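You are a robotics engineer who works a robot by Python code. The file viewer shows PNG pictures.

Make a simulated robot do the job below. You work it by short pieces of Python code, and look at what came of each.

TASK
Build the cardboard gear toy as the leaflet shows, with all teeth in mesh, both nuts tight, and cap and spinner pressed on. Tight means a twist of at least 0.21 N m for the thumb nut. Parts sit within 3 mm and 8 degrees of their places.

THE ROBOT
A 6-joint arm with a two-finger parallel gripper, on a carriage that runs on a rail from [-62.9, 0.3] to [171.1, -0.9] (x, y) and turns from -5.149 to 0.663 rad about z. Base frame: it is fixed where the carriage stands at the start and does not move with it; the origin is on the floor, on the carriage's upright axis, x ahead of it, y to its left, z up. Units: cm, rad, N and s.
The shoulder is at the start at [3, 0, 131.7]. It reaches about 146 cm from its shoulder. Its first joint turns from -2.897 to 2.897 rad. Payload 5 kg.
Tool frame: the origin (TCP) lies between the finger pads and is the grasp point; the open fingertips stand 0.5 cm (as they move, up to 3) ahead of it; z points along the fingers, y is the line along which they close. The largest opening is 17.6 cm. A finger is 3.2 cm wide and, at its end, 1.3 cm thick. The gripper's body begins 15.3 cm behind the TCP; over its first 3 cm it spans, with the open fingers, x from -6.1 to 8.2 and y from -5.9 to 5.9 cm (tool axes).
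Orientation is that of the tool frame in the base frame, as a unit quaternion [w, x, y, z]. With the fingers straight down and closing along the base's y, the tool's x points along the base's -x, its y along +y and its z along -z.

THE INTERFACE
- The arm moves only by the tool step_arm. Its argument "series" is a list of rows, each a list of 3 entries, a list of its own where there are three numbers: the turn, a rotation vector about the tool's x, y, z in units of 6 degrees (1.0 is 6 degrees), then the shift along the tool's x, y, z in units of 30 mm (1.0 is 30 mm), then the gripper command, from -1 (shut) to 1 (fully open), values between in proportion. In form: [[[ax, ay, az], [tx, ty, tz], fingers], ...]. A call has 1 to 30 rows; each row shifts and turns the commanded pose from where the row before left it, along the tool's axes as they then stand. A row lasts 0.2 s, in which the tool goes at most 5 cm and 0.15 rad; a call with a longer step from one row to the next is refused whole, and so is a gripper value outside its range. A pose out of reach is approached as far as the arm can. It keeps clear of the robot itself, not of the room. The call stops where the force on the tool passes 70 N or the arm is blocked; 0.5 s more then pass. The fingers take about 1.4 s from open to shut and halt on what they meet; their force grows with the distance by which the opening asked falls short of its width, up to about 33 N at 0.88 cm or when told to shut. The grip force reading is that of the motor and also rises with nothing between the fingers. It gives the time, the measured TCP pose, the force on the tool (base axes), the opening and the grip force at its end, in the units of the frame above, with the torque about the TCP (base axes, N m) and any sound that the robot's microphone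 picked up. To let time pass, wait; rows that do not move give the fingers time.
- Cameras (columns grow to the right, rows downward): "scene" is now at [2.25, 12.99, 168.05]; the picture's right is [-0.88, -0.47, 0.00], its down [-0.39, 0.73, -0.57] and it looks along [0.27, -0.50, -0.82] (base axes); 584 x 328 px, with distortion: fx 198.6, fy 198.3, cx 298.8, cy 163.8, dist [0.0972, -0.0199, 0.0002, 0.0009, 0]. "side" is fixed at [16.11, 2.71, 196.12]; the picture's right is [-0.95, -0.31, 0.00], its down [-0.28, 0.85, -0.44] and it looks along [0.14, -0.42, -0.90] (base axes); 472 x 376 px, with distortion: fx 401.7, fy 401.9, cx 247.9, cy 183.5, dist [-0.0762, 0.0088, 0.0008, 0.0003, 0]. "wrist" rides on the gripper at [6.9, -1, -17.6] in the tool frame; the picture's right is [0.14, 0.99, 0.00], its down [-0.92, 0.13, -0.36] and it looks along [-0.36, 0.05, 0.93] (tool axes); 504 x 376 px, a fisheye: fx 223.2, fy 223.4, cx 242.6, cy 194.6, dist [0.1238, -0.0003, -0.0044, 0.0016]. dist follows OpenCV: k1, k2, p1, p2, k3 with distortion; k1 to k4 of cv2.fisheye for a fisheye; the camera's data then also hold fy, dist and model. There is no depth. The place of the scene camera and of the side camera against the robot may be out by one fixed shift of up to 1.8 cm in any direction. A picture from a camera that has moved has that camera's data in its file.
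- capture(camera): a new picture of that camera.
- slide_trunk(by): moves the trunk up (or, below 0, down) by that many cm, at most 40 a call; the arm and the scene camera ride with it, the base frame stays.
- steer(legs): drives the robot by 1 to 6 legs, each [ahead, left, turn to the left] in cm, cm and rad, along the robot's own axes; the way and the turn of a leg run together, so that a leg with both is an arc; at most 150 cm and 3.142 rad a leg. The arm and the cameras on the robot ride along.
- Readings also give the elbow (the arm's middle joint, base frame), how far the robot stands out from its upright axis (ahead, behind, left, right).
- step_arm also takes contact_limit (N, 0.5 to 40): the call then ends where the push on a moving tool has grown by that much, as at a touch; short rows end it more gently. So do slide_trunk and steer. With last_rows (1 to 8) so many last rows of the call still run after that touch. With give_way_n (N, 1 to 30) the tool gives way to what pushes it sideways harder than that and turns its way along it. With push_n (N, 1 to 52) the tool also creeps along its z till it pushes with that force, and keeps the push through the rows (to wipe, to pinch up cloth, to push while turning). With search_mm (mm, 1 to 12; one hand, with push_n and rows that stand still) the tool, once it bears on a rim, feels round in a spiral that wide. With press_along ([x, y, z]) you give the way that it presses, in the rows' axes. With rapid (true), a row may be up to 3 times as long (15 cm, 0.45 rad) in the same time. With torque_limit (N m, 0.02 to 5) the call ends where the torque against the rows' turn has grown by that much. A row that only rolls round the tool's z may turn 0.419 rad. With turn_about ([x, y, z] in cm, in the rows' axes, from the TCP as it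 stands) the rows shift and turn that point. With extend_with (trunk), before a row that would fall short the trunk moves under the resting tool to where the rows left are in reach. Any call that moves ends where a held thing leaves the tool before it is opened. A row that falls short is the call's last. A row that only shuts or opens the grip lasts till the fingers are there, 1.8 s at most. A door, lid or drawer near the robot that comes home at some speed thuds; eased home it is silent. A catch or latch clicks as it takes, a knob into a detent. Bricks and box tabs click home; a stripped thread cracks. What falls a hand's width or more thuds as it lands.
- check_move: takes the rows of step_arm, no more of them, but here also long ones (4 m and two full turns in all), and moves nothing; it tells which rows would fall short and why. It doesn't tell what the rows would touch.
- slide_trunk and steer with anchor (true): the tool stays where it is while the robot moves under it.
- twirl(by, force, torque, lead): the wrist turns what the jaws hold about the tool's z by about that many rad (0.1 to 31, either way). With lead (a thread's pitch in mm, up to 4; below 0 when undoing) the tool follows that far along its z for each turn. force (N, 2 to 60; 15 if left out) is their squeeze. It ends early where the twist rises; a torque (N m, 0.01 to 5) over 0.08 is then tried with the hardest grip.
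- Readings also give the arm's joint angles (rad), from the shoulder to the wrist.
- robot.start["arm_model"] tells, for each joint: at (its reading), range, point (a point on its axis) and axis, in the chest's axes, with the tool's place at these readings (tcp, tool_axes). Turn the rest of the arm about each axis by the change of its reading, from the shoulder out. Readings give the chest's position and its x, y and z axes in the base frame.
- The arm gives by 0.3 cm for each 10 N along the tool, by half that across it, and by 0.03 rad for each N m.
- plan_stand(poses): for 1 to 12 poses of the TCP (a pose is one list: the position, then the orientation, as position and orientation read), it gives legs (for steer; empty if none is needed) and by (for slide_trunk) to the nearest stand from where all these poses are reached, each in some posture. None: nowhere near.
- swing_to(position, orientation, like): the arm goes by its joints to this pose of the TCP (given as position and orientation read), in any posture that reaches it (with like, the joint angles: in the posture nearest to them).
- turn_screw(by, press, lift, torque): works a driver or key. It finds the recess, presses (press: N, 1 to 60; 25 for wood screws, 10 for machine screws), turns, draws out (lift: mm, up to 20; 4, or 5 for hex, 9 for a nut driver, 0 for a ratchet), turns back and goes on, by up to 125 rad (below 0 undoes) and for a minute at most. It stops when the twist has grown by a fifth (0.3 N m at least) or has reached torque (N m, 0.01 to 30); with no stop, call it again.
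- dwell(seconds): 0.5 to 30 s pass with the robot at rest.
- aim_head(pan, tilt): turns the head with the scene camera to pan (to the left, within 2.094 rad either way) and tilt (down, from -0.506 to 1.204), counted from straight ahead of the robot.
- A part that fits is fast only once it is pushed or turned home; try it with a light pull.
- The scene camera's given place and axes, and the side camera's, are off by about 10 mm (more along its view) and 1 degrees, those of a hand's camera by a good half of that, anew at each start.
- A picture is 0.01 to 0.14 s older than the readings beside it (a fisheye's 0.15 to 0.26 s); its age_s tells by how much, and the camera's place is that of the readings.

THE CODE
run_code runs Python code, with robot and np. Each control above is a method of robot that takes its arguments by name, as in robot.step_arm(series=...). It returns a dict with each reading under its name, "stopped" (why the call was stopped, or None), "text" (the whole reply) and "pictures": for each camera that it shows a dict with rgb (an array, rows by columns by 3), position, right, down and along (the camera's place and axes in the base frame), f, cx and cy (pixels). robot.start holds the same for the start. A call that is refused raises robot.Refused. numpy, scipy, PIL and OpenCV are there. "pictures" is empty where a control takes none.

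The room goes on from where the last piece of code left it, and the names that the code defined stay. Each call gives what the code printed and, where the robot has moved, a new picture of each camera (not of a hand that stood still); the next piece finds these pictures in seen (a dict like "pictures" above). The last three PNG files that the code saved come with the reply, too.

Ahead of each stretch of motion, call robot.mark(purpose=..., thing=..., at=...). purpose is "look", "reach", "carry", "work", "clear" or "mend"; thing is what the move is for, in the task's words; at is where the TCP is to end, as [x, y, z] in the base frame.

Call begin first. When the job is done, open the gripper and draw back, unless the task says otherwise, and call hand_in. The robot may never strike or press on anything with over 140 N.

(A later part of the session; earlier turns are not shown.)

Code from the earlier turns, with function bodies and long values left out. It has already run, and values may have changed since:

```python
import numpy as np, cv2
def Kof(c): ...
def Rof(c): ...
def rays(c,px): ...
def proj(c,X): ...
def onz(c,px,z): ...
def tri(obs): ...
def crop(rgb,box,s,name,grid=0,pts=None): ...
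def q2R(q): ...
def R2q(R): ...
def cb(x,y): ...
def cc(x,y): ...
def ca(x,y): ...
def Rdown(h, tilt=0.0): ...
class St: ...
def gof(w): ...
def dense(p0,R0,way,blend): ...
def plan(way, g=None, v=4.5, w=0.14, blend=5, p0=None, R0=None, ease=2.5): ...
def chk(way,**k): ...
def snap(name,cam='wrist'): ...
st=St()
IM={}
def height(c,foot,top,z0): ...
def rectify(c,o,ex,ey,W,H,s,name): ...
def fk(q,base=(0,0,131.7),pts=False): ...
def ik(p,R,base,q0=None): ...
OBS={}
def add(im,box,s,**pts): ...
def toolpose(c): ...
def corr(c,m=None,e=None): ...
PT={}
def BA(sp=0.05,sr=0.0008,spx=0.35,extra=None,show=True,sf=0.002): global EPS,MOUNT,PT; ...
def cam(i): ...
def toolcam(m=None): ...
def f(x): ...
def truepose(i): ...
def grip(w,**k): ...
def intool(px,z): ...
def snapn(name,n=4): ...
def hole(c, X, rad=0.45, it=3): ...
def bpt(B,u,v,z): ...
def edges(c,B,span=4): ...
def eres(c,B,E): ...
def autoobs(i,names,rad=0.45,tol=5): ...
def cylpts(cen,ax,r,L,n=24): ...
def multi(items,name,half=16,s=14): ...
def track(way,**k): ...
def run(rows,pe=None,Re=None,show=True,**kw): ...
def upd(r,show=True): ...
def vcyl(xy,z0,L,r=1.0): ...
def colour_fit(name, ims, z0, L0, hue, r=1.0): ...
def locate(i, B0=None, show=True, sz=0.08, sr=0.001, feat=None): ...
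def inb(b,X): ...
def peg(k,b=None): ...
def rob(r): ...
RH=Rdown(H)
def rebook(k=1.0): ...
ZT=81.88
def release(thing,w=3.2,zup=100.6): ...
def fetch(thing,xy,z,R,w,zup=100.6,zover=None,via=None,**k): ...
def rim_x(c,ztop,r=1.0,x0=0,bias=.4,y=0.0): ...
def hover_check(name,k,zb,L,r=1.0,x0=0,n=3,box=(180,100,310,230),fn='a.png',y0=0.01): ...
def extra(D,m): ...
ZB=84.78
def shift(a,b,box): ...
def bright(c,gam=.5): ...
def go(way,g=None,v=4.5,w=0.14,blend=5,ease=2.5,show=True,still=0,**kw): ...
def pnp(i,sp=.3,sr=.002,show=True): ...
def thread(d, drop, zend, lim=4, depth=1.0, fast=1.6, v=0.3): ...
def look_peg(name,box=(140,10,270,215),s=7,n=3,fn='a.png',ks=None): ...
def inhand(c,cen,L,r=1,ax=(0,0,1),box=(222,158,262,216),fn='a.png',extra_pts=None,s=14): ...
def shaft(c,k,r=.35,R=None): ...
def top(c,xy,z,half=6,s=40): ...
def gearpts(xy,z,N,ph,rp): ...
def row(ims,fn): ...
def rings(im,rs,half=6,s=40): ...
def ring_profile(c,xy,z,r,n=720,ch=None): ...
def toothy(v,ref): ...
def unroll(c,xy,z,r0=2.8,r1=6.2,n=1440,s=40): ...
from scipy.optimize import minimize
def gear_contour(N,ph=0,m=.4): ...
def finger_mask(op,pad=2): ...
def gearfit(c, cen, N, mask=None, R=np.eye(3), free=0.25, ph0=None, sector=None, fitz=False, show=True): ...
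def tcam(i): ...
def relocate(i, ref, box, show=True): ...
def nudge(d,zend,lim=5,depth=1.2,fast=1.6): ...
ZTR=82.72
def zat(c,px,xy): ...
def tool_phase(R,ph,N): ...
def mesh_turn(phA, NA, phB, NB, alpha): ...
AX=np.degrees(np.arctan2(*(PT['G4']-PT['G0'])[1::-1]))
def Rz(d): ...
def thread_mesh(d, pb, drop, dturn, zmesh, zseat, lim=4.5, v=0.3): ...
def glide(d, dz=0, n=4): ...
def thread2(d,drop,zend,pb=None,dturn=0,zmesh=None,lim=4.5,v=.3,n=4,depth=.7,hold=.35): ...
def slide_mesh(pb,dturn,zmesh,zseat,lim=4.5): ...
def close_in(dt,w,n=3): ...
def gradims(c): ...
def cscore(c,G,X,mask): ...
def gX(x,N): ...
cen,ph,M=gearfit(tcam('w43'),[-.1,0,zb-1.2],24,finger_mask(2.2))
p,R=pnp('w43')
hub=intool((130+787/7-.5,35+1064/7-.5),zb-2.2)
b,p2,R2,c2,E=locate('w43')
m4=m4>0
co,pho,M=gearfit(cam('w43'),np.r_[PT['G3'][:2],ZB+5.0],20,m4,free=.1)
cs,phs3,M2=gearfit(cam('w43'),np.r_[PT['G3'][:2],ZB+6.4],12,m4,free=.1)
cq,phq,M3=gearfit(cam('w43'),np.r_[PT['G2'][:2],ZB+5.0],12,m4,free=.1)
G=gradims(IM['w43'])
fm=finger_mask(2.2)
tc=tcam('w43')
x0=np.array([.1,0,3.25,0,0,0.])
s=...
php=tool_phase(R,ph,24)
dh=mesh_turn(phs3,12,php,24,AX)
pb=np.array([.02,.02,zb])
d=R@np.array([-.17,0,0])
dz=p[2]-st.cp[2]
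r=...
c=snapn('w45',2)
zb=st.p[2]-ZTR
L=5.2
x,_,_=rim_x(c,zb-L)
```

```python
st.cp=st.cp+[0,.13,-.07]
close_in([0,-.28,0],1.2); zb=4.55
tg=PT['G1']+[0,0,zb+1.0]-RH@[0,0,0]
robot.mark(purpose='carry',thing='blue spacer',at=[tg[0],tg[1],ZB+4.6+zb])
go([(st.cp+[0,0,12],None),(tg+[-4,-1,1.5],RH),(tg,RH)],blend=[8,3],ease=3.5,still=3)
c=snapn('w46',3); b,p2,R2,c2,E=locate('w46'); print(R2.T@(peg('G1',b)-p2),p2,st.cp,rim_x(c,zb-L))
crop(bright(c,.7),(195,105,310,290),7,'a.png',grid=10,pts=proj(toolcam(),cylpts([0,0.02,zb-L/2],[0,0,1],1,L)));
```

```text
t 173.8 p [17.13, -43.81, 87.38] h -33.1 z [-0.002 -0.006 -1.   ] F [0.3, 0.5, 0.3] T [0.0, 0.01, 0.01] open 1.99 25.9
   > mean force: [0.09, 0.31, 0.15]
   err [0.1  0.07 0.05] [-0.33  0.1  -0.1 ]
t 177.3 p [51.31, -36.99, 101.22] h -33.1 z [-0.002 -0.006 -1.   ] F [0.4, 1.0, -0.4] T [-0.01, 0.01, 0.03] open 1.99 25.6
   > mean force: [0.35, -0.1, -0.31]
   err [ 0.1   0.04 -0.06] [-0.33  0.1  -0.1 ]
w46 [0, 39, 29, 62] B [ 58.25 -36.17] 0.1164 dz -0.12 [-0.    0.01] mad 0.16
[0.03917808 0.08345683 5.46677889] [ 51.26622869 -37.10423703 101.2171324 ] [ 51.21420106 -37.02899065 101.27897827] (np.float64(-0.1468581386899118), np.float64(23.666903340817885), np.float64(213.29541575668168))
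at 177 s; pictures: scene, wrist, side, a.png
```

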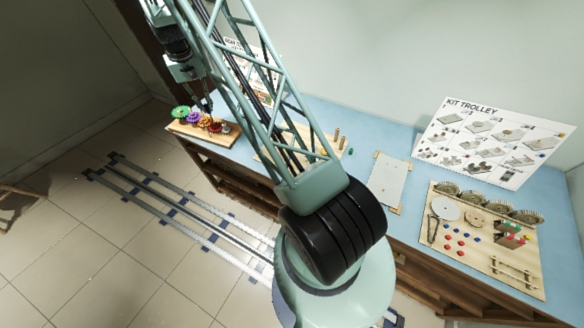

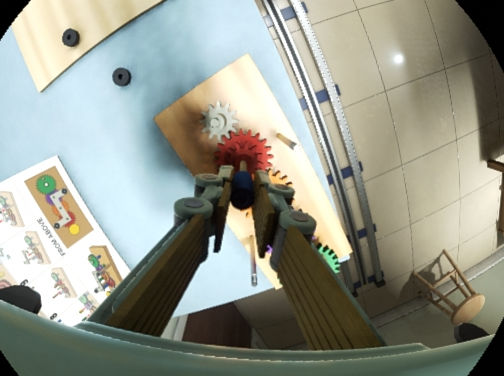

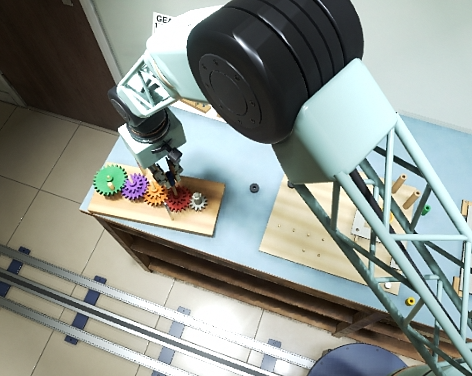

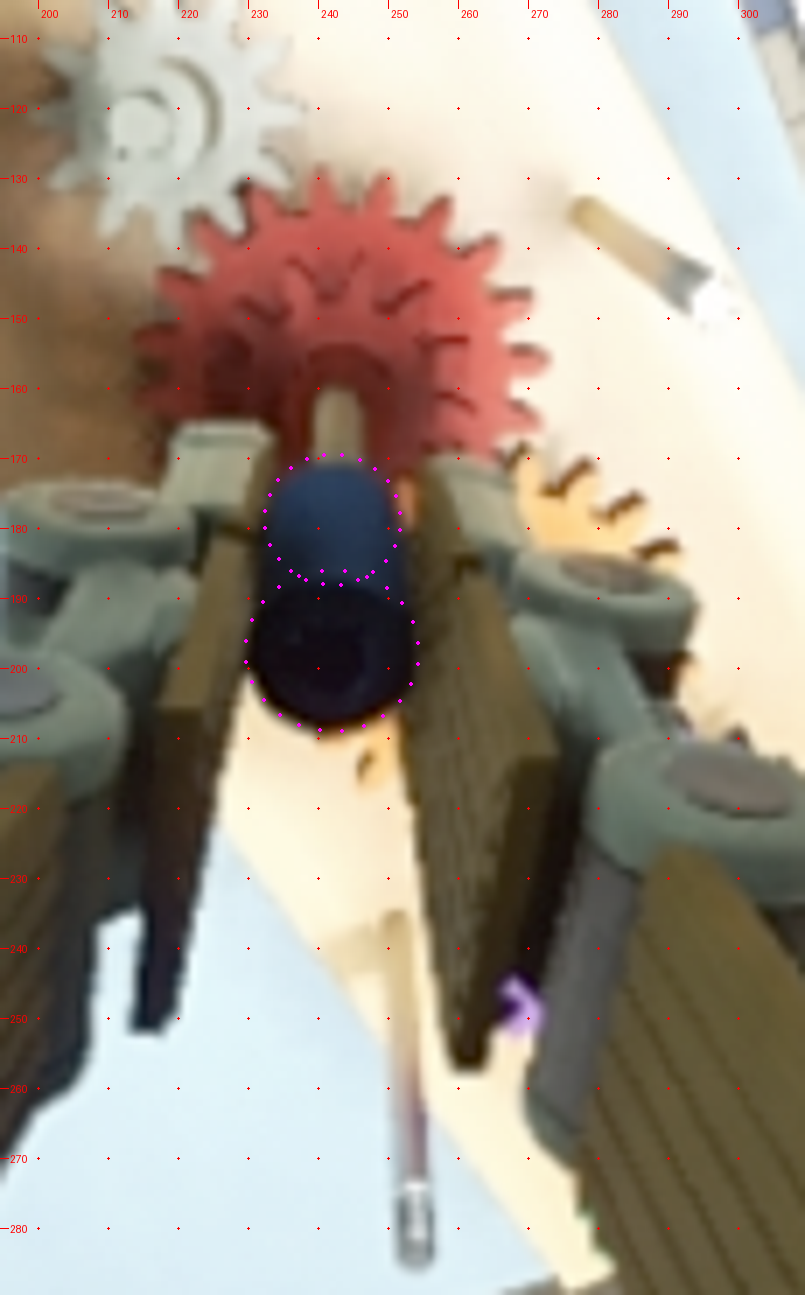

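```python
add('w46',(195,105),7,Pa=(706,295),Paf=(586,211),Pb=(415,1253),Pbf=(398,924),stub=(138,122))
p,R=pnp('w46'); pt=R.T@(PT['G1']-p); print(p,pt)
def slide(zend,v=1.5):
    F=np.array(st.r['force'])[:2]; nF=np.linalg.norm(F); rel=F*.016+F/nF*.025 if nF>1.6 else F*.01
    return go([(np.r_[st.cp[:2]+rel,st.cp[2]-.2*(st.cp[2]-zend)],None),(np.r_[st.cp[:2]+rel,zend],None)],v=v,ease=2,blend=.3)
dt=(pt[:2]+[.04,.08])/2-[-.1,0]; print(dt); dz=p[2]-st.cp[2]
r=thread2(R@np.r_[dt*.75,0],pt[2]-zb,None,n=4,depth=.9)
if not r['stopped'] and np.linalg.norm(r['force'])<6: r=slide(ZB+4.6+zb-dz+.08)
```

```text
w46 eps [ 0.   -0.   -0.03] [-0.04  0.15  0.08] {'Pa': [0.1, 0.2], 'Paf': [-0.3, 0.0], 'Pb': [0.3, 0.1], 'Pbf': [-0.0, -0.6], 'stub': [-0.2, -0.1]}
[ 51.27010851 -37.10837844 101.29959062] [0.08667292 0.07085172 5.57036064]
[0.16333646 0.07542586]
t 179.8 p [51.14, -36.81, 99.35] h -33.1 z [-0.002 -0.006 -1.   ] F [0.6, 0.8, -0.9] T [-0.03, -0.06, 0.03] open 1.99 25.8
   err [-0.    0.1  -0.01] [-0.33  0.1  -0.1 ]
t 181.4 p [51.21, -36.94, 93.97] h -33.1 z [-0.003 -0.003 -1.   ] F [1.2, 0.0, 1.6] T [0.02, -0.03, -0.01] open 1.99 25.2
   err [ 0.06 -0.03 -0.02] [-0.19  0.17 -0.1 ]
at 181 s; pictures: scene, wrist, side
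```

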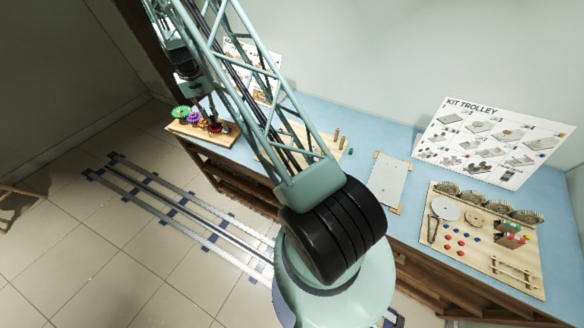

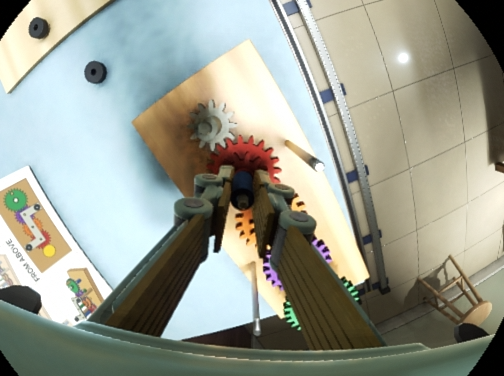

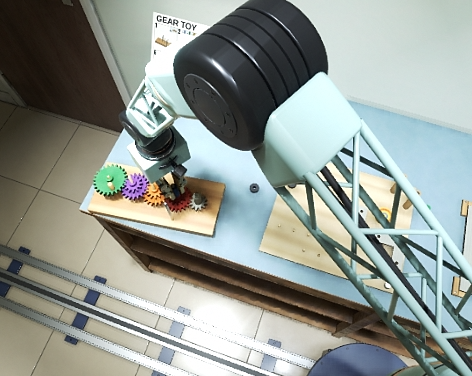

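```python
release('blue spacer',3.2)
g2=np.mean([onz(cam(i),OBS[(i,'green2')],ZT+3.8)[0] for i in ['w4']],axis=0); print(g2)
R2g=Rdown(-20)
fetch('green spacer',g2,86.2,R2g,3.4,zup=100.5,via=[((20,-52,101.5),RH,gof(3.4))],zover=101,ease=3.5,still=1)
c=snapn('w47',2); zb=st.p[2]-ZT; L=3.8
x,_,_=rim_x(c,zb-L); print('zb',zb,x)
crop(bright(c),(200,150,290,230),5,'c.png',pts=proj(toolcam(),cylpts([x,0,zb-L/2],[0,0,1],1,L)));
```

```text
t 182.2 p [51.0, -36.93, 93.93] h -33.1 z [-0.003 -0.003 -1.   ] F [-0.2, 0.3, 0.5] T [-0.02, 0.03, 0.01] open 3.21 0.2
   > mean force: [0.42, 0.13, 0.48]
[-20.44526224 -57.84932623  85.68      ]
t 187.7 p [-20.58, -57.8, 86.44] h -20.1 z [ 0.004 -0.003 -1.   ] F [-0.6, 0.0, 0.3] T [-0.04, 0.0, -0.01] open 3.34 0.0
   err [-0.13  0.05  0.24] [-0.15 -0.21 -0.15]
zb 4.560000000000002 0.009672404067313924
at 188 s; pictures: scene, wrist, side, c.png
```

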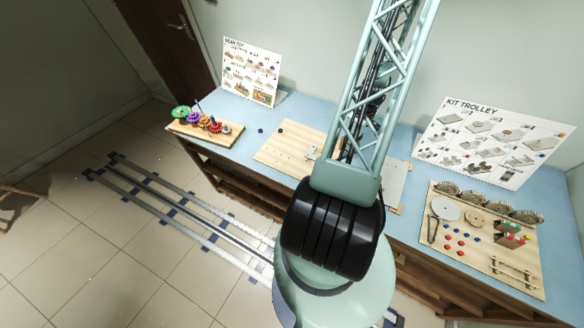

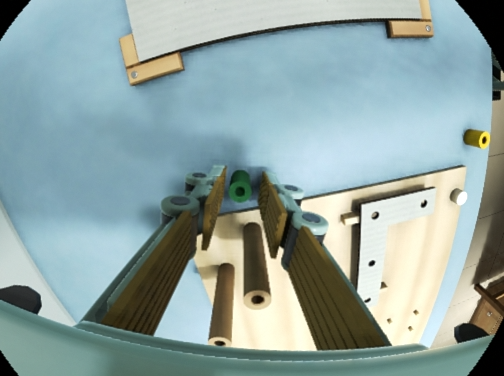

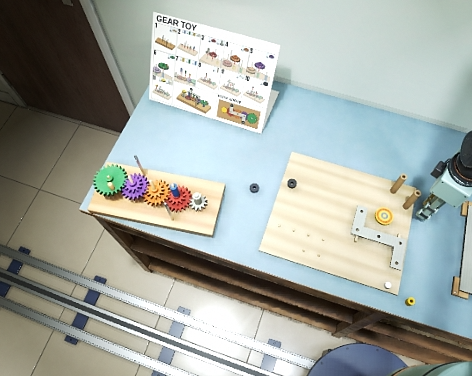

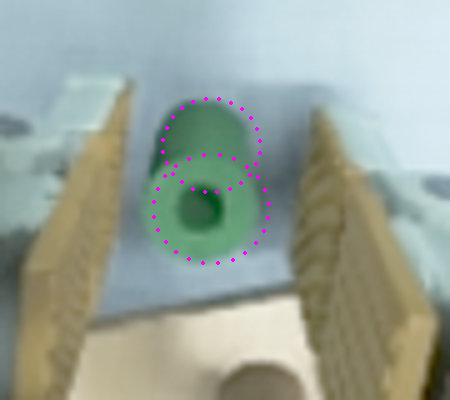

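```python
close_in([0,-.15,0],1.2); zb=4.5
tg=PT['G2']+[0,0,zb+1.0]
robot.mark(purpose='carry',thing='green spacer',at=[tg[0],tg[1],ZB+6.0+zb])
go([(st.cp+[0,0,16],None),(tg+[-6,-2,1.8],RH),(tg,RH)],blend=[4,4],ease=4,still=4)
c=snapn('w48',3); b,p2,R2,c2,E=locate('w48'); print(R2.T@(peg('G2',b)-p2),p2,st.cp,rim_x(c,zb-L))
crop(bright(c,.7),(175,65,285,260),7,'a.png',grid=10,pts=proj(toolcam(),cylpts([0,0.02,zb-L/2],[0,0,1],1,L)));
```

```text
t 189.7 p [-20.51, -58.06, 86.52] h -20.1 z [ 0.001 -0.004 -1.   ] F [-1.0, -0.2, 0.1] T [0.0, 0.01, -0.02] open 1.99 25.9
   > mean force: [-0.31, 0.29, 0.12]
   err [-0.01 -0.07  0.32] [-0.25 -0.07 -0.15]
t 195.8 p [57.56, -36.47, 101.64] h -33.1 z [ 0.006 -0.002 -1.   ] F [-0.6, 0.5, 0.3] T [0.03, -0.06, 0.0] open 1.99 26.0
   > mean force: [-0.08, 0.18, -0.23]
   err [-0.01 -0.21  0.41] [-0.1  -0.33 -0.13]
w48 [6, 39, 21, 65] B [ 58.14 -36.08] 0.1156 dz -0.06 [-0. -0.] mad 0.10
[0.03068425 0.23342146 5.89480283] [ 57.41732983 -36.39745786 101.64500517] [ 57.57430675 -36.26114577 101.22913306] (np.float64(-0.10638416060672078), np.float64(8.745934864369504), np.float64(96.97752368156274))
at 196 s; pictures: scene, wrist, side, a.png
```

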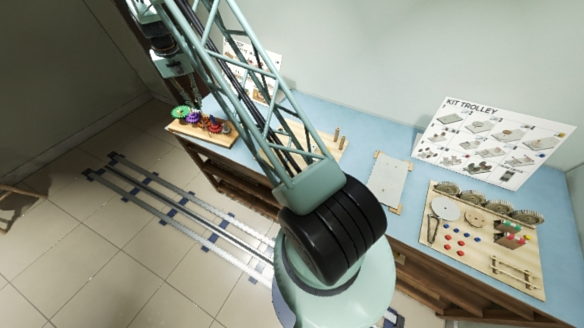

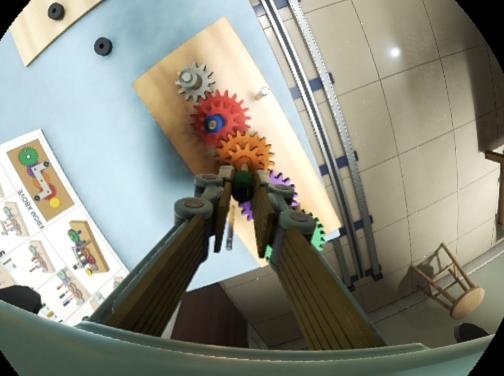

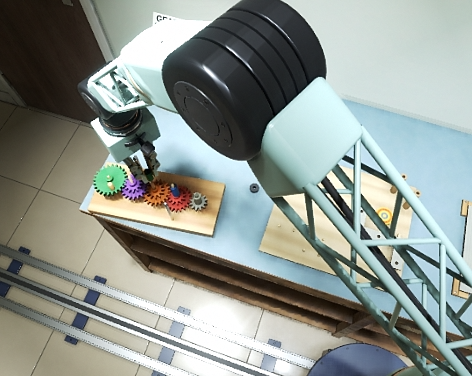

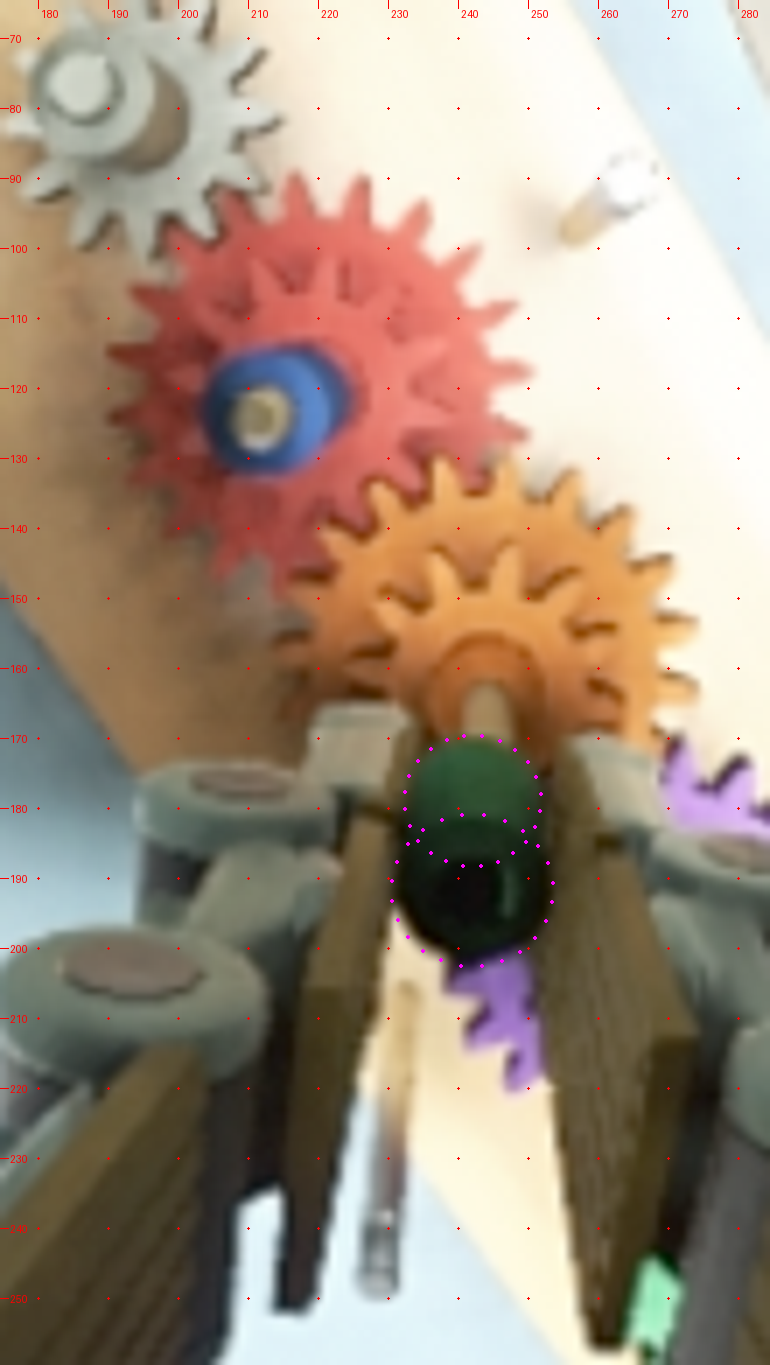

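```python
add('w48',(175,65),7,G1=(261,417),Pa=(628,182),Paf=(576,230),Pb=(379,1281),Pbf=(407,995),stub=(80,83))
p,R=pnp('w48'); pt=R.T@(PT['G2']-p); print(p,pt); zb=4.62
st.cp=p.copy()
dt=(pt[:2]+[.03,.23])/2-[-.06,0.01]; print(dt)
r=thread2(R@np.r_[dt*.8,0],pt[2]-zb,None,n=5,depth=.9)
if not r['stopped'] and np.linalg.norm(r['force'])<6: r=slide(ZB+6.0+zb+.08)
```

```text
w48 eps [ 0.02 -0.1   0.05] [-0.03 -0.01  0.07] {'G1': [-0.3, 0.1], 'Pa': [0.2, -0.2], 'Paf': [-0.1, 0.0], 'Pb': [0.1, -0.1], 'Pbf': [0.0, 0.1], 'stub': [0.0, 0.1]}
[ 57.43382842 -36.50166792 101.74811474] [0.03623682 0.28368079 6.01876668]
[0.09311841 0.2468404 ]
t 198.3 p [57.6, -36.32, 99.36] h -33.1 z [ 0.004 -0.001 -1.   ] F [-0.6, 1.0, -0.5] T [0.03, 0.02, 0.0] open 1.99 25.7
   err [ 0.12 -0.02 -0.09] [-0.07 -0.22 -0.13]
t 199.7 p [57.57, -36.31, 95.48] h -33.1 z [ 0.006  0.    -1.   ] F [-0.7, 0.5, -1.5] T [0.06, 0.0, -0.03] open 1.99 25.8
   err [ 0.1  -0.02 -0.  ] [ 0.01 -0.36 -0.13]
at 200 s; pictures: scene, wrist, side
```

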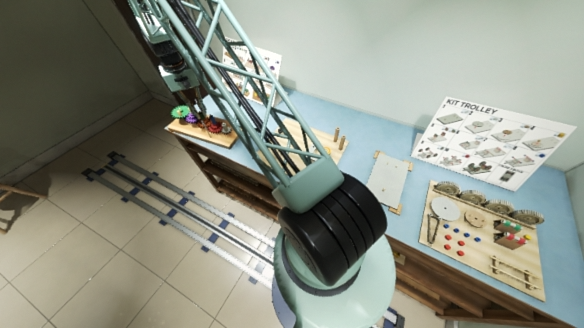

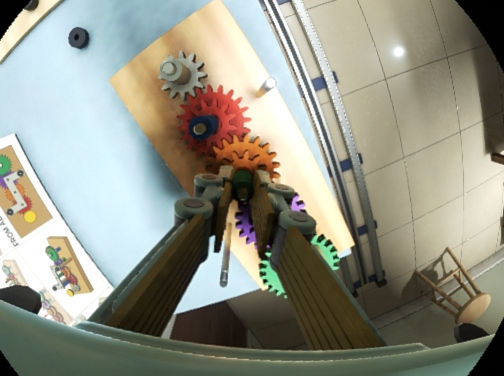

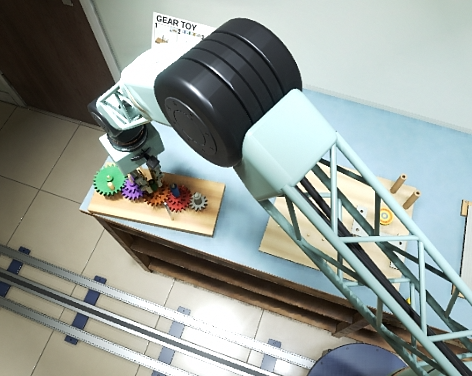

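```python
release('green spacer',3.2)
go([(np.r_[st.cp[:2],102.],None)],v=3,ease=1.5)
autoobs('w47',[],tol=6)
PT['yel2']=onz(cam('w11'),OBS[('w11','yel2')],ZT+2.4)[0]; print(PT['yel2'])
robot.mark(purpose='reach',thing='yellow spacer',at=[PT['yel2'][0],PT['yel2'][1],86])
r=robot.steer(legs=[[43.0,0,0]],anchor=True); upd(r); print(r['robot x, y, heading'],r['chest position'],r['joint angles'])
st.cp=st.p.copy(); st.cR=st.R.copy(); BASE=np.array(r['chest position'])
c=snapn('w49',2); b,p2,R2,c2,E=locate('w49')
```

```text
t 200.4 p [57.64, -36.34, 95.44] h -33.1 z [ 0.006  0.    -1.   ] F [0.1, -0.9, -0.3] T [0.0, -0.02, 0.03] open 3.17 0.1
   > mean force: [-0.53, 0.82, 0.01]
t 201.6 p [57.48, -36.34, 101.99] h -33.1 z [ 0.006  0.    -1.   ] F [0.2, -0.3, 0.5] T [0.01, 0.03, -0.01] open 3.17 0.1
   err [ 0.01 -0.05 -0.01] [ 0.01 -0.36 -0.13]

[-20.39139345 -29.43604736  84.28      ]
t 210.5 p [56.89, -36.7, 101.98] h -33.6 z [ 0.006  0.    -1.   ] F [0.2, -0.2, 0.0] T [-0.02, 0.0, 0.0] open 3.17 0.0
[12.93, -0.06, -0.01] [13.02, -0.14, 131.78] [0.721, 0.644, 0.0, 2.334, 0.01, 0.159, -0.154]
w49 [6, 39, 23, 66] B [ 58.2  -36.01] 0.1169 dz -0.02 [-0. -0.] mad 0.09
at 211 s; pictures: scene, wrist, side
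```

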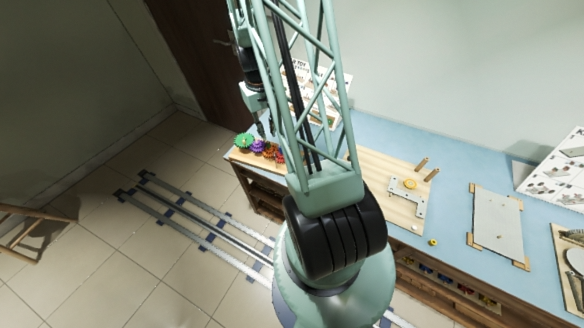

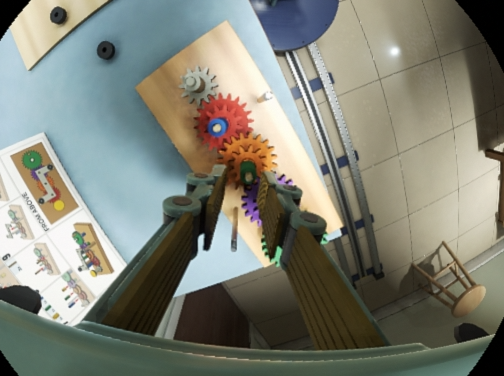

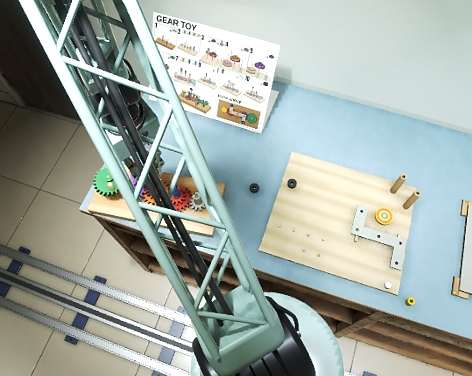

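```python
def arc(p0,p1,z0,z1,n=3,rmin=49.5,R=None,g=None):
    S0=BASE[:2]+[3,0]; a=np.array(p0[:2])-S0; b=np.array(p1[:2])-S0
    r0,r1=np.linalg.norm(a),np.linalg.norm(b); t0,t1=np.arctan2(a[1],a[0]),np.arctan2(b[1],b[0]); out=[]
    for k in range(1,n+1):
        f=k/(n+1); t=t0+(t1-t0)*f; u=np.array([np.cos(t),np.sin(t)])
        e=(b-a); rl=(a[0]*e[1]-a[1]*e[0])/(u[0]*e[1]-u[1]*e[0])   # on the straight line
        w=(np.r_[S0+max(rl,rmin)*u,z0+(z1-z0)*f],R); out.append(w if g is None else w+(g,))
    return out
tgt=np.r_[PT['yel2'][:2],85.6]
w=arc(st.cp,tgt,103,96,4,R=RH,g=gof(3.4))+[(np.r_[tgt[:2],93],RH,gof(3.4)),(tgt,RH,gof(3.4))]
rows,pe,Re=plan(w,blend=[10,10,10,10,3],ease=3.5); print(len(rows),robot.check_move(series=rows)['text'])
Q=track(w,blend=[10,10,10,10,3],ease=3.5); print(Q[::3])
```

```text
25 every row is in reach
[[ 0.74  0.64  2.34  0.03  0.15 -0.18  0.  ]
 [ 0.9   0.63  2.41  0.03  0.1  -0.35  0.  ]
 [ 1.16  0.64  2.46  0.    0.05 -0.58  0.  ]
 [ 1.42  0.66  2.46  0.    0.02 -0.85  0.  ]
 [ 1.69  0.68  2.46 -0.01 -0.   -1.1   0.  ]
 [ 1.96  0.7   2.46 -0.   -0.02 -1.38  0.  ]
 [ 2.22  0.74  2.48 -0.   -0.08 -1.65  0.  ]
 [ 2.46  0.85  2.49 -0.   -0.2  -1.89  0.  ]
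 [ 2.46  0.96  2.47 -0.   -0.29 -1.89  0.  ]]
at 211 s; pictures: scene, wrist, side
```

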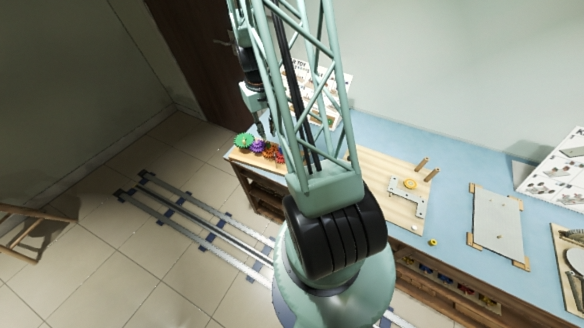

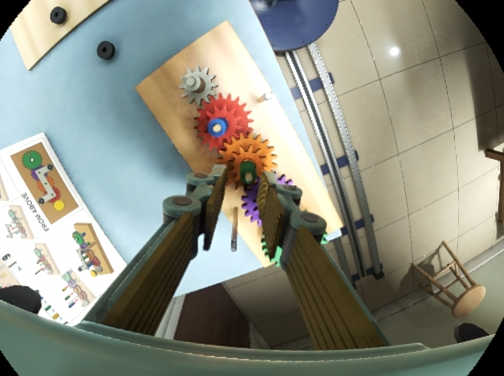

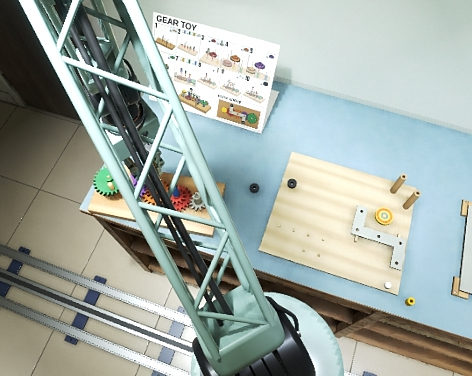

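```python
run(rows+[[[0,0,0],[0,0,0],gof(3.4)]],pe,Re); print(st.r['joint angles'])
c=snapn('w50',2); zb=st.p[2]-ZT; L=2.4
x,_,_=rim_x(c,zb-L); print('zb',zb,x)
crop(bright(c,.8),(200,150,290,230),5,'c.png',pts=proj(toolcam(),cylpts([x,0,zb-L/2],[0,0,1],1,L)));
```

```text
t 215.9 p [-20.64, -29.22, 85.8] h -33.0 z [ 0.003 -0.005 -1.   ] F [0.1, -0.2, 0.3] T [0.03, -0.04, 0.04] open 3.41 0.1
   err [-0.25  0.22  0.2 ] [-0.28 -0.15  0.01]
[2.463, 0.956, 0.0, 2.47, -0.014, -0.284, -1.885]
zb 3.9200000000000017 0.4349401033570799
at 216 s; pictures: scene, wrist, side, c.png
```

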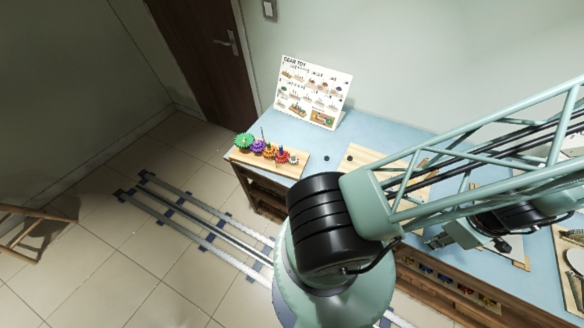

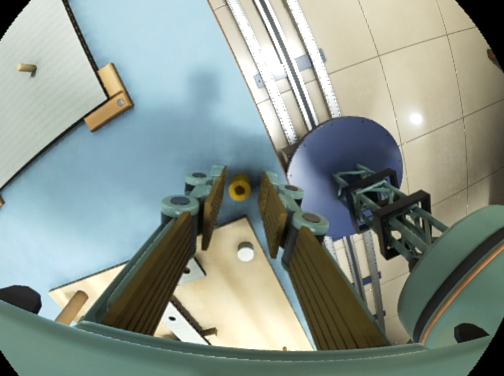

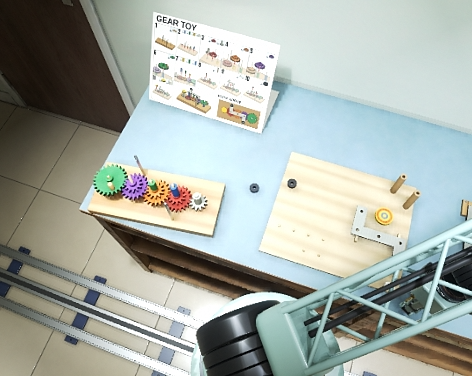

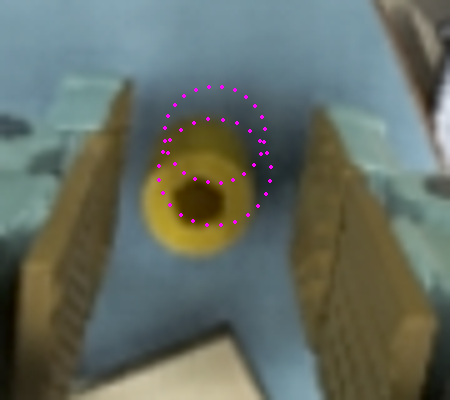

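```python
print(intool((239.3,189.9),zb-L))
st.cp=st.cp+[-.15,.15,.15]
close_in([-.15,-.18,.1],1.2); zb=st.p[2]-ZT; print(zb)
tg=PT['G3']+[0,0,zb+1.0]
robot.mark(purpose='carry',thing='yellow spacer',at=[tg[0],tg[1],ZB+7.4+zb])
w=[(st.cp+[0,0,8],None)]+arc(st.cp,tg,96,104,4,R=RH)+[(tg+[-1,-.3,1.8],RH),(tg,RH)]
print([x[0].round(1) for x in w])
go(w,blend=[5,10,10,10,10,1.5],ease=4,still=3)
c=snapn('w51',3); b,p2,R2,c2,E=locate('w51'); print(R2.T@(peg('G3',b)-p2),p2,st.cp,rim_x(c,zb-L),st.r['joint angles'])
crop(bright(c,.7),(145,15,275,215),7,'a.png',grid=10,pts=proj(toolcam(),cylpts([0,0.02,zb-L/2],[0,0,1],1,L)));
```

```text
[-0.14569054 -0.20372971  1.52      ]
t 218.1 p [-20.41, -29.58, 85.63] h -33.0 z [ 0.001 -0.002 -1.   ] F [0.7, 0.1, 3.8] T [-0.03, 0.05, -0.02] open 1.99 25.2
   > mean force: [0.66, 0.49, 3.2]
   err [ 0.1  -0.06 -0.02] [-0.14 -0.08  0.01]
3.75
[array([-20.5, -29.5,  93.6]), array([ -8.9, -42.9,  97.6]), array([  8. , -49. ,  99.2]), array([ 26. , -48.6, 100.8]), array([ 42.7, -41.8, 102.4]), array([ 62.9, -35.8, 102.3]), array([ 63.9, -35.5, 100.5])]
t 224.2 p [64.22, -35.64, 100.23] h -33.1 z [ 0.001 -0.002 -1.   ] F [-0.2, 0.0, -0.1] T [0.01, 0.01, 0.01] open 1.99 24.9
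   > mean force: [0.26, 0.45, -0.16]
   err [ 0.28 -0.15 -0.25] [-0.14 -0.08 -0.13]
w51 [7, 21, 31, 61] B [ 58.29 -36.07] 0.1177 dz 0.03 [-0.    0.01] mad 0.07
[0.18432939 0.14520758 4.50810429] [ 64.13567487 -35.64590611 100.25849596] [ 63.9370191  -35.49104791 100.47883458] (np.float64(-0.2785384369660122), np.float64(12.605304640654614), np.float64(19.671505936689112)) [0.627, 0.7, 0.0, 2.224, -0.009, 0.216, -0.049]
at 224 s; pictures: scene, wrist, side, a.png
```

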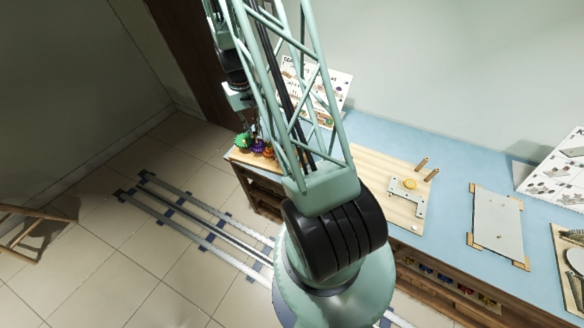

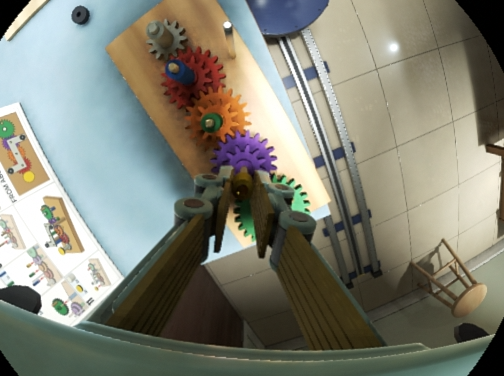

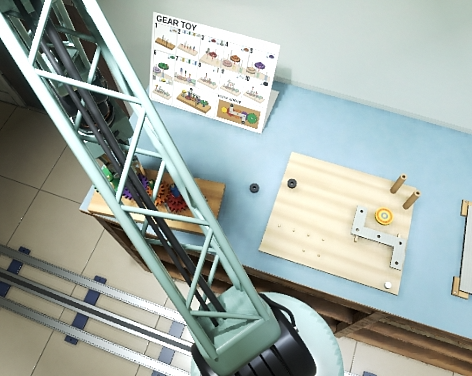

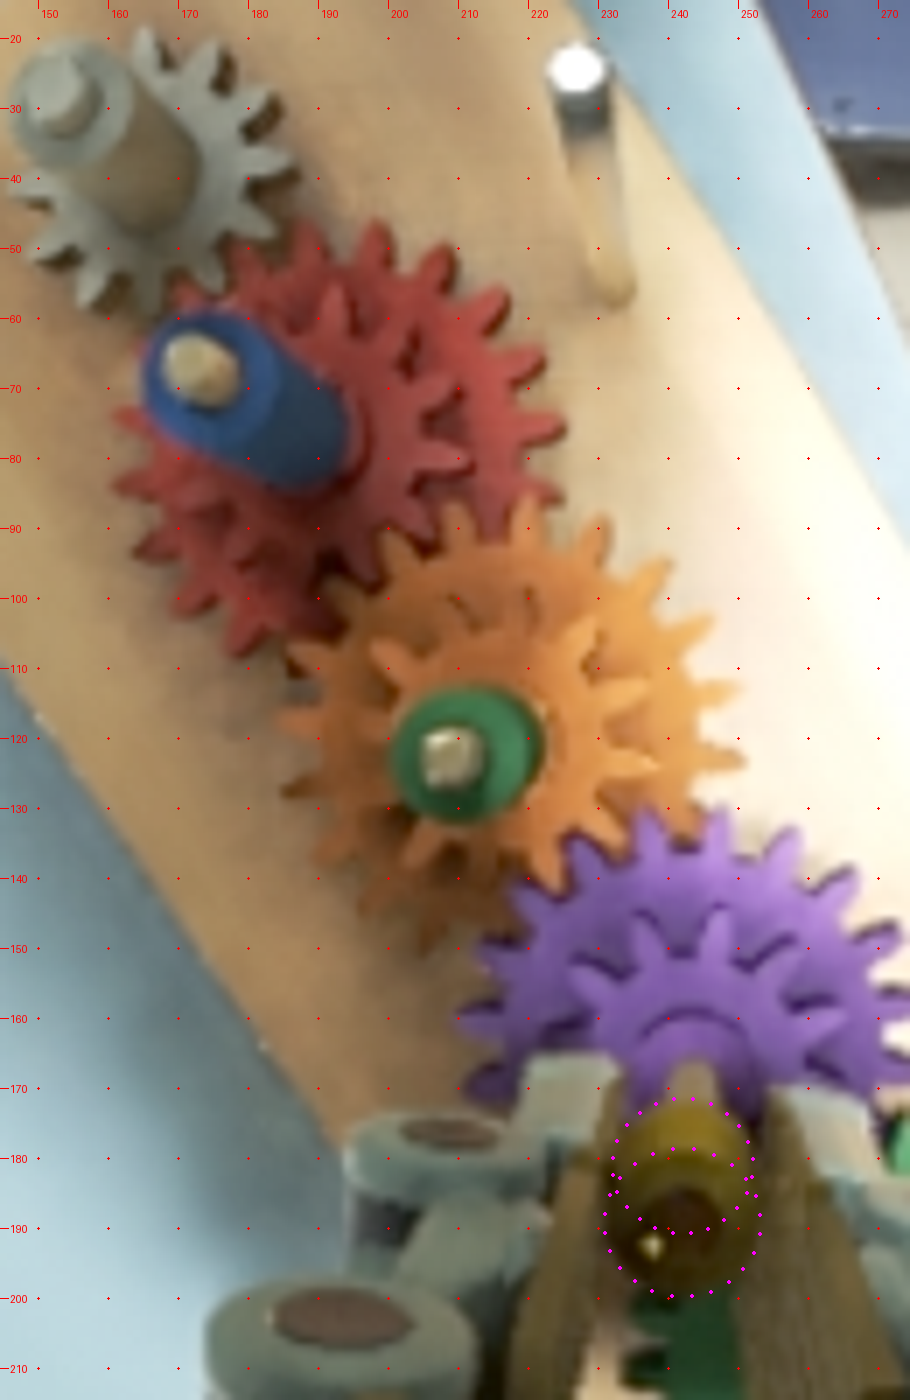

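```python
add('w51',(145,15),7,G1=(189,360),G2=(448,757),Pa=(577,68),Paf=(617,288),stub=(52,85))
p,R=pnp('w51'); pt=R.T@(PT['G3']-p); print(p,pt); zb=3.8
st.cp=p.copy()
dt=(pt[:2]*2+[.18,.145])/3-[-.03,0.02]; print(dt)
r=thread2(R@np.r_[dt*.8,0],pt[2]-zb,None,n=5,depth=.9)
if not r['stopped'] and np.linalg.norm(r['force'])<6: r=slide(ZB+7.4+zb+.08,v=1)
```

```text
w51 eps [-0.08 -0.12  0.03] [-0.01  0.02  0.08] {'G1': [0.1, 0.1], 'G2': [0.3, -0.1], 'Pa': [-0.2, -0.1], 'Paf': [0.0, 0.1], 'stub': [-0.2, -0.2]}
[ 64.05929787 -35.77035784 100.25432469] [0.2531009  0.18329449 4.52506473]
[0.25873393 0.15052966]
t 226.8 p [63.93, -35.38, 98.75] h -33.1 z [ 0.001 -0.002 -1.   ] F [0.4, -0.6, 0.0] T [0.02, -0.01, 0.01] open 1.99 25.5
   err [-0.02  0.18  0.12] [-0.14 -0.08 -0.13]
t 228.1 p [63.91, -35.31, 96.13] h -33.1 z [-0.001 -0.002 -1.   ] F [-0.3, 0.6, 0.5] T [0.03, 0.01, 0.02] open 1.99 25.4
   err [-0.05  0.25  0.07] [-0.11  0.03 -0.13]
at 228 s; pictures: scene, wrist, side
```

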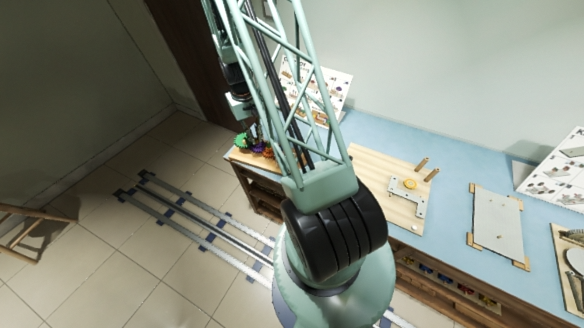

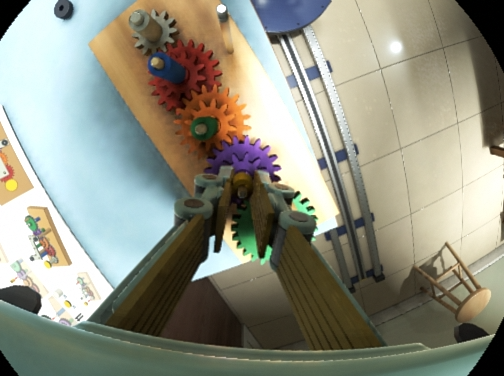

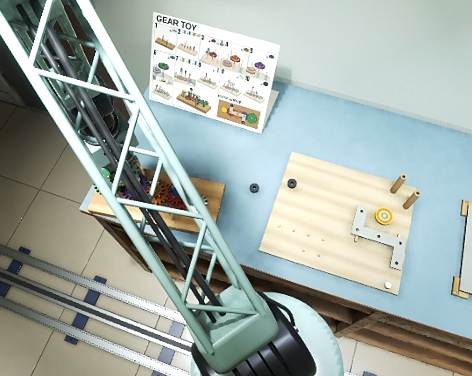

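```python
release('yellow spacer',3.2)
st.cp=st.cp+[0,.1,.05]
tgt=np.r_[PT['tube1'][:2],92.5]
robot.mark(purpose='reach',thing='tube',at=tgt.tolist())
w=[(np.r_[st.cp[:2],102.5],None,st.g),(np.r_[30,-50,102.],RH,gof(3.5)),(np.r_[tgt[:2],100.5],RH,gof(3.5)),(tgt,RH,gof(3.5))]
go(w,blend=[1.8,12,3],ease=3.5,still=2)
c=snapn('w52',2); zb=st.p[2]-ZTR; L=9.8
crop(bright(c,.8),(200,140,290,230),6,'c.png',grid=10,pts=proj(toolcam(),cylpts([0,0,zb-L/2],[0,0,1],1,L)));
```

```text
t 228.9 p [63.91, -35.32, 96.15] h -33.1 z [ 0.001 -0.002 -1.   ] F [-0.4, -0.1, 0.2] T [0.02, 0.01, -0.04] open 3.14 0.1
   > mean force: [0.26, 0.06, -0.04]
t 234.2 p [-10.12, -61.77, 92.56] h -33.0 z [ 0.001  0.002 -1.   ] F [-0.3, 0.0, 0.3] T [0.01, 0.0, 0.04] open 3.44 0.0
   > mean force: [-0.21, -0.13, -0.12]
   err [0.09 0.07 0.06] [ 0.11 -0.03  0.01]
at 234 s; pictures: scene, wrist, side, c.png
```

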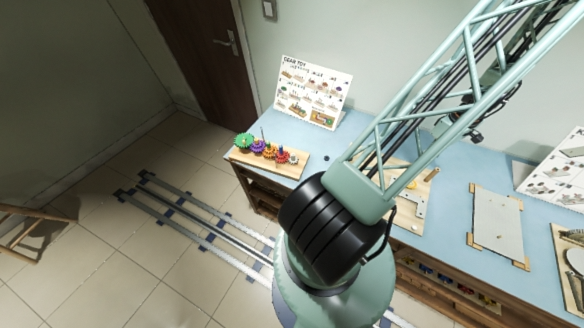

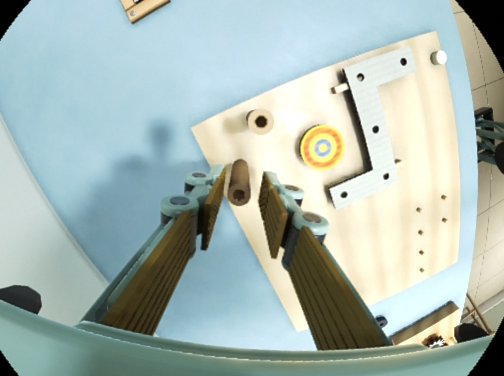

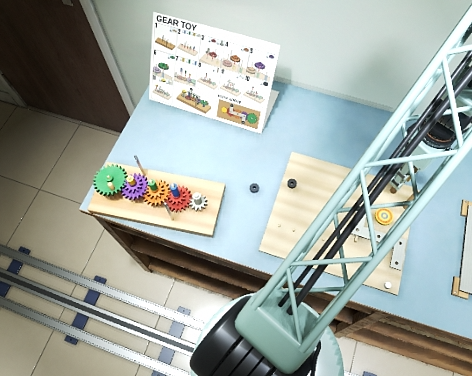

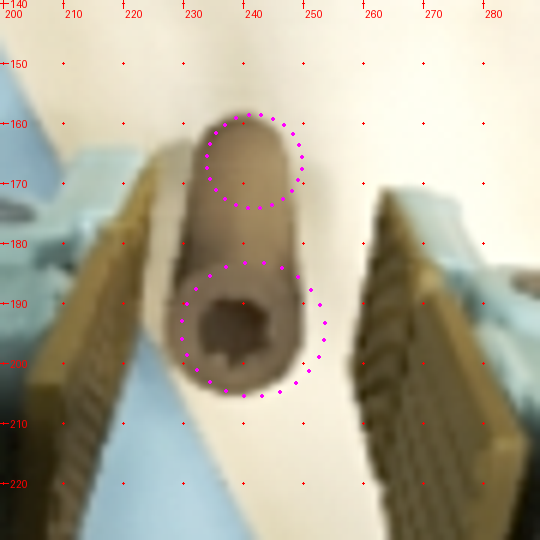

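```python
close_in([0,-.22,0],1.2); zb=9.83
tg=PT['Pb']+[0,0,zb+1.0]
robot.mark(purpose='carry',thing='tube',at=[tg[0],tg[1],ZB+zb])
go([(st.cp+[0,0,8],None),(tg+[-6,-2,1.6],RH),(tg,RH)],blend=[5,4],ease=4,still=3)
c=snapn('w53',3); b,p2,R2,c2,E=locate('w53'); print(R2.T@(peg('Pb',b)-p2),p2,st.cp,rim_x(c,zb-L),st.r['joint angles'])
crop(bright(c,.8),(185,55,325,215),8,'a.png',grid=10,pts=proj(toolcam(),cylpts([0,0.02,zb-L/2],[0,0,1],1,L)));
```

```text
t 236.5 p [-10.46, -61.89, 92.68] h -33.0 z [ 0.001  0.002 -1.   ] F [0.0, 0.6, 0.5] T [-0.05, 0.0, 0.01] open 1.95 22.9
   > mean force: [0.26, 0.08, 0.28]
   err [-0.13  0.13  0.18] [ 0.11 -0.03  0.01]
t 241.8 p [64.63, -41.63, 107.68] h -33.0 z [ 0.  0. -1.] F [-0.9, -0.4, -0.8] T [-0.03, 0.01, 0.01] open 1.95 23.0
   > mean force: [0.31, 0.15, -0.04]
   err [-0.05  0.    0.12] [-0.    0.    0.01]
w53 [4, 19, 18, 64] B [ 58.25 -36.13] 0.1167 dz -0.04 [-0.   -0.01] mad 0.08
[-2.59983220e-02  4.05801677e-03  1.10372553e+01] [ 64.70992494 -41.65613791 107.73724447] [ 64.67542072 -41.63481979 107.55637025] (np.float64(-0.12251630260763578), np.float64(17.473449215337123), np.float64(214.81889008630515)) [0.696, 0.611, 0.0, 2.117, 0.0, 0.412, -0.131]
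at 242 s; pictures: scene, wrist, side, a.png
```

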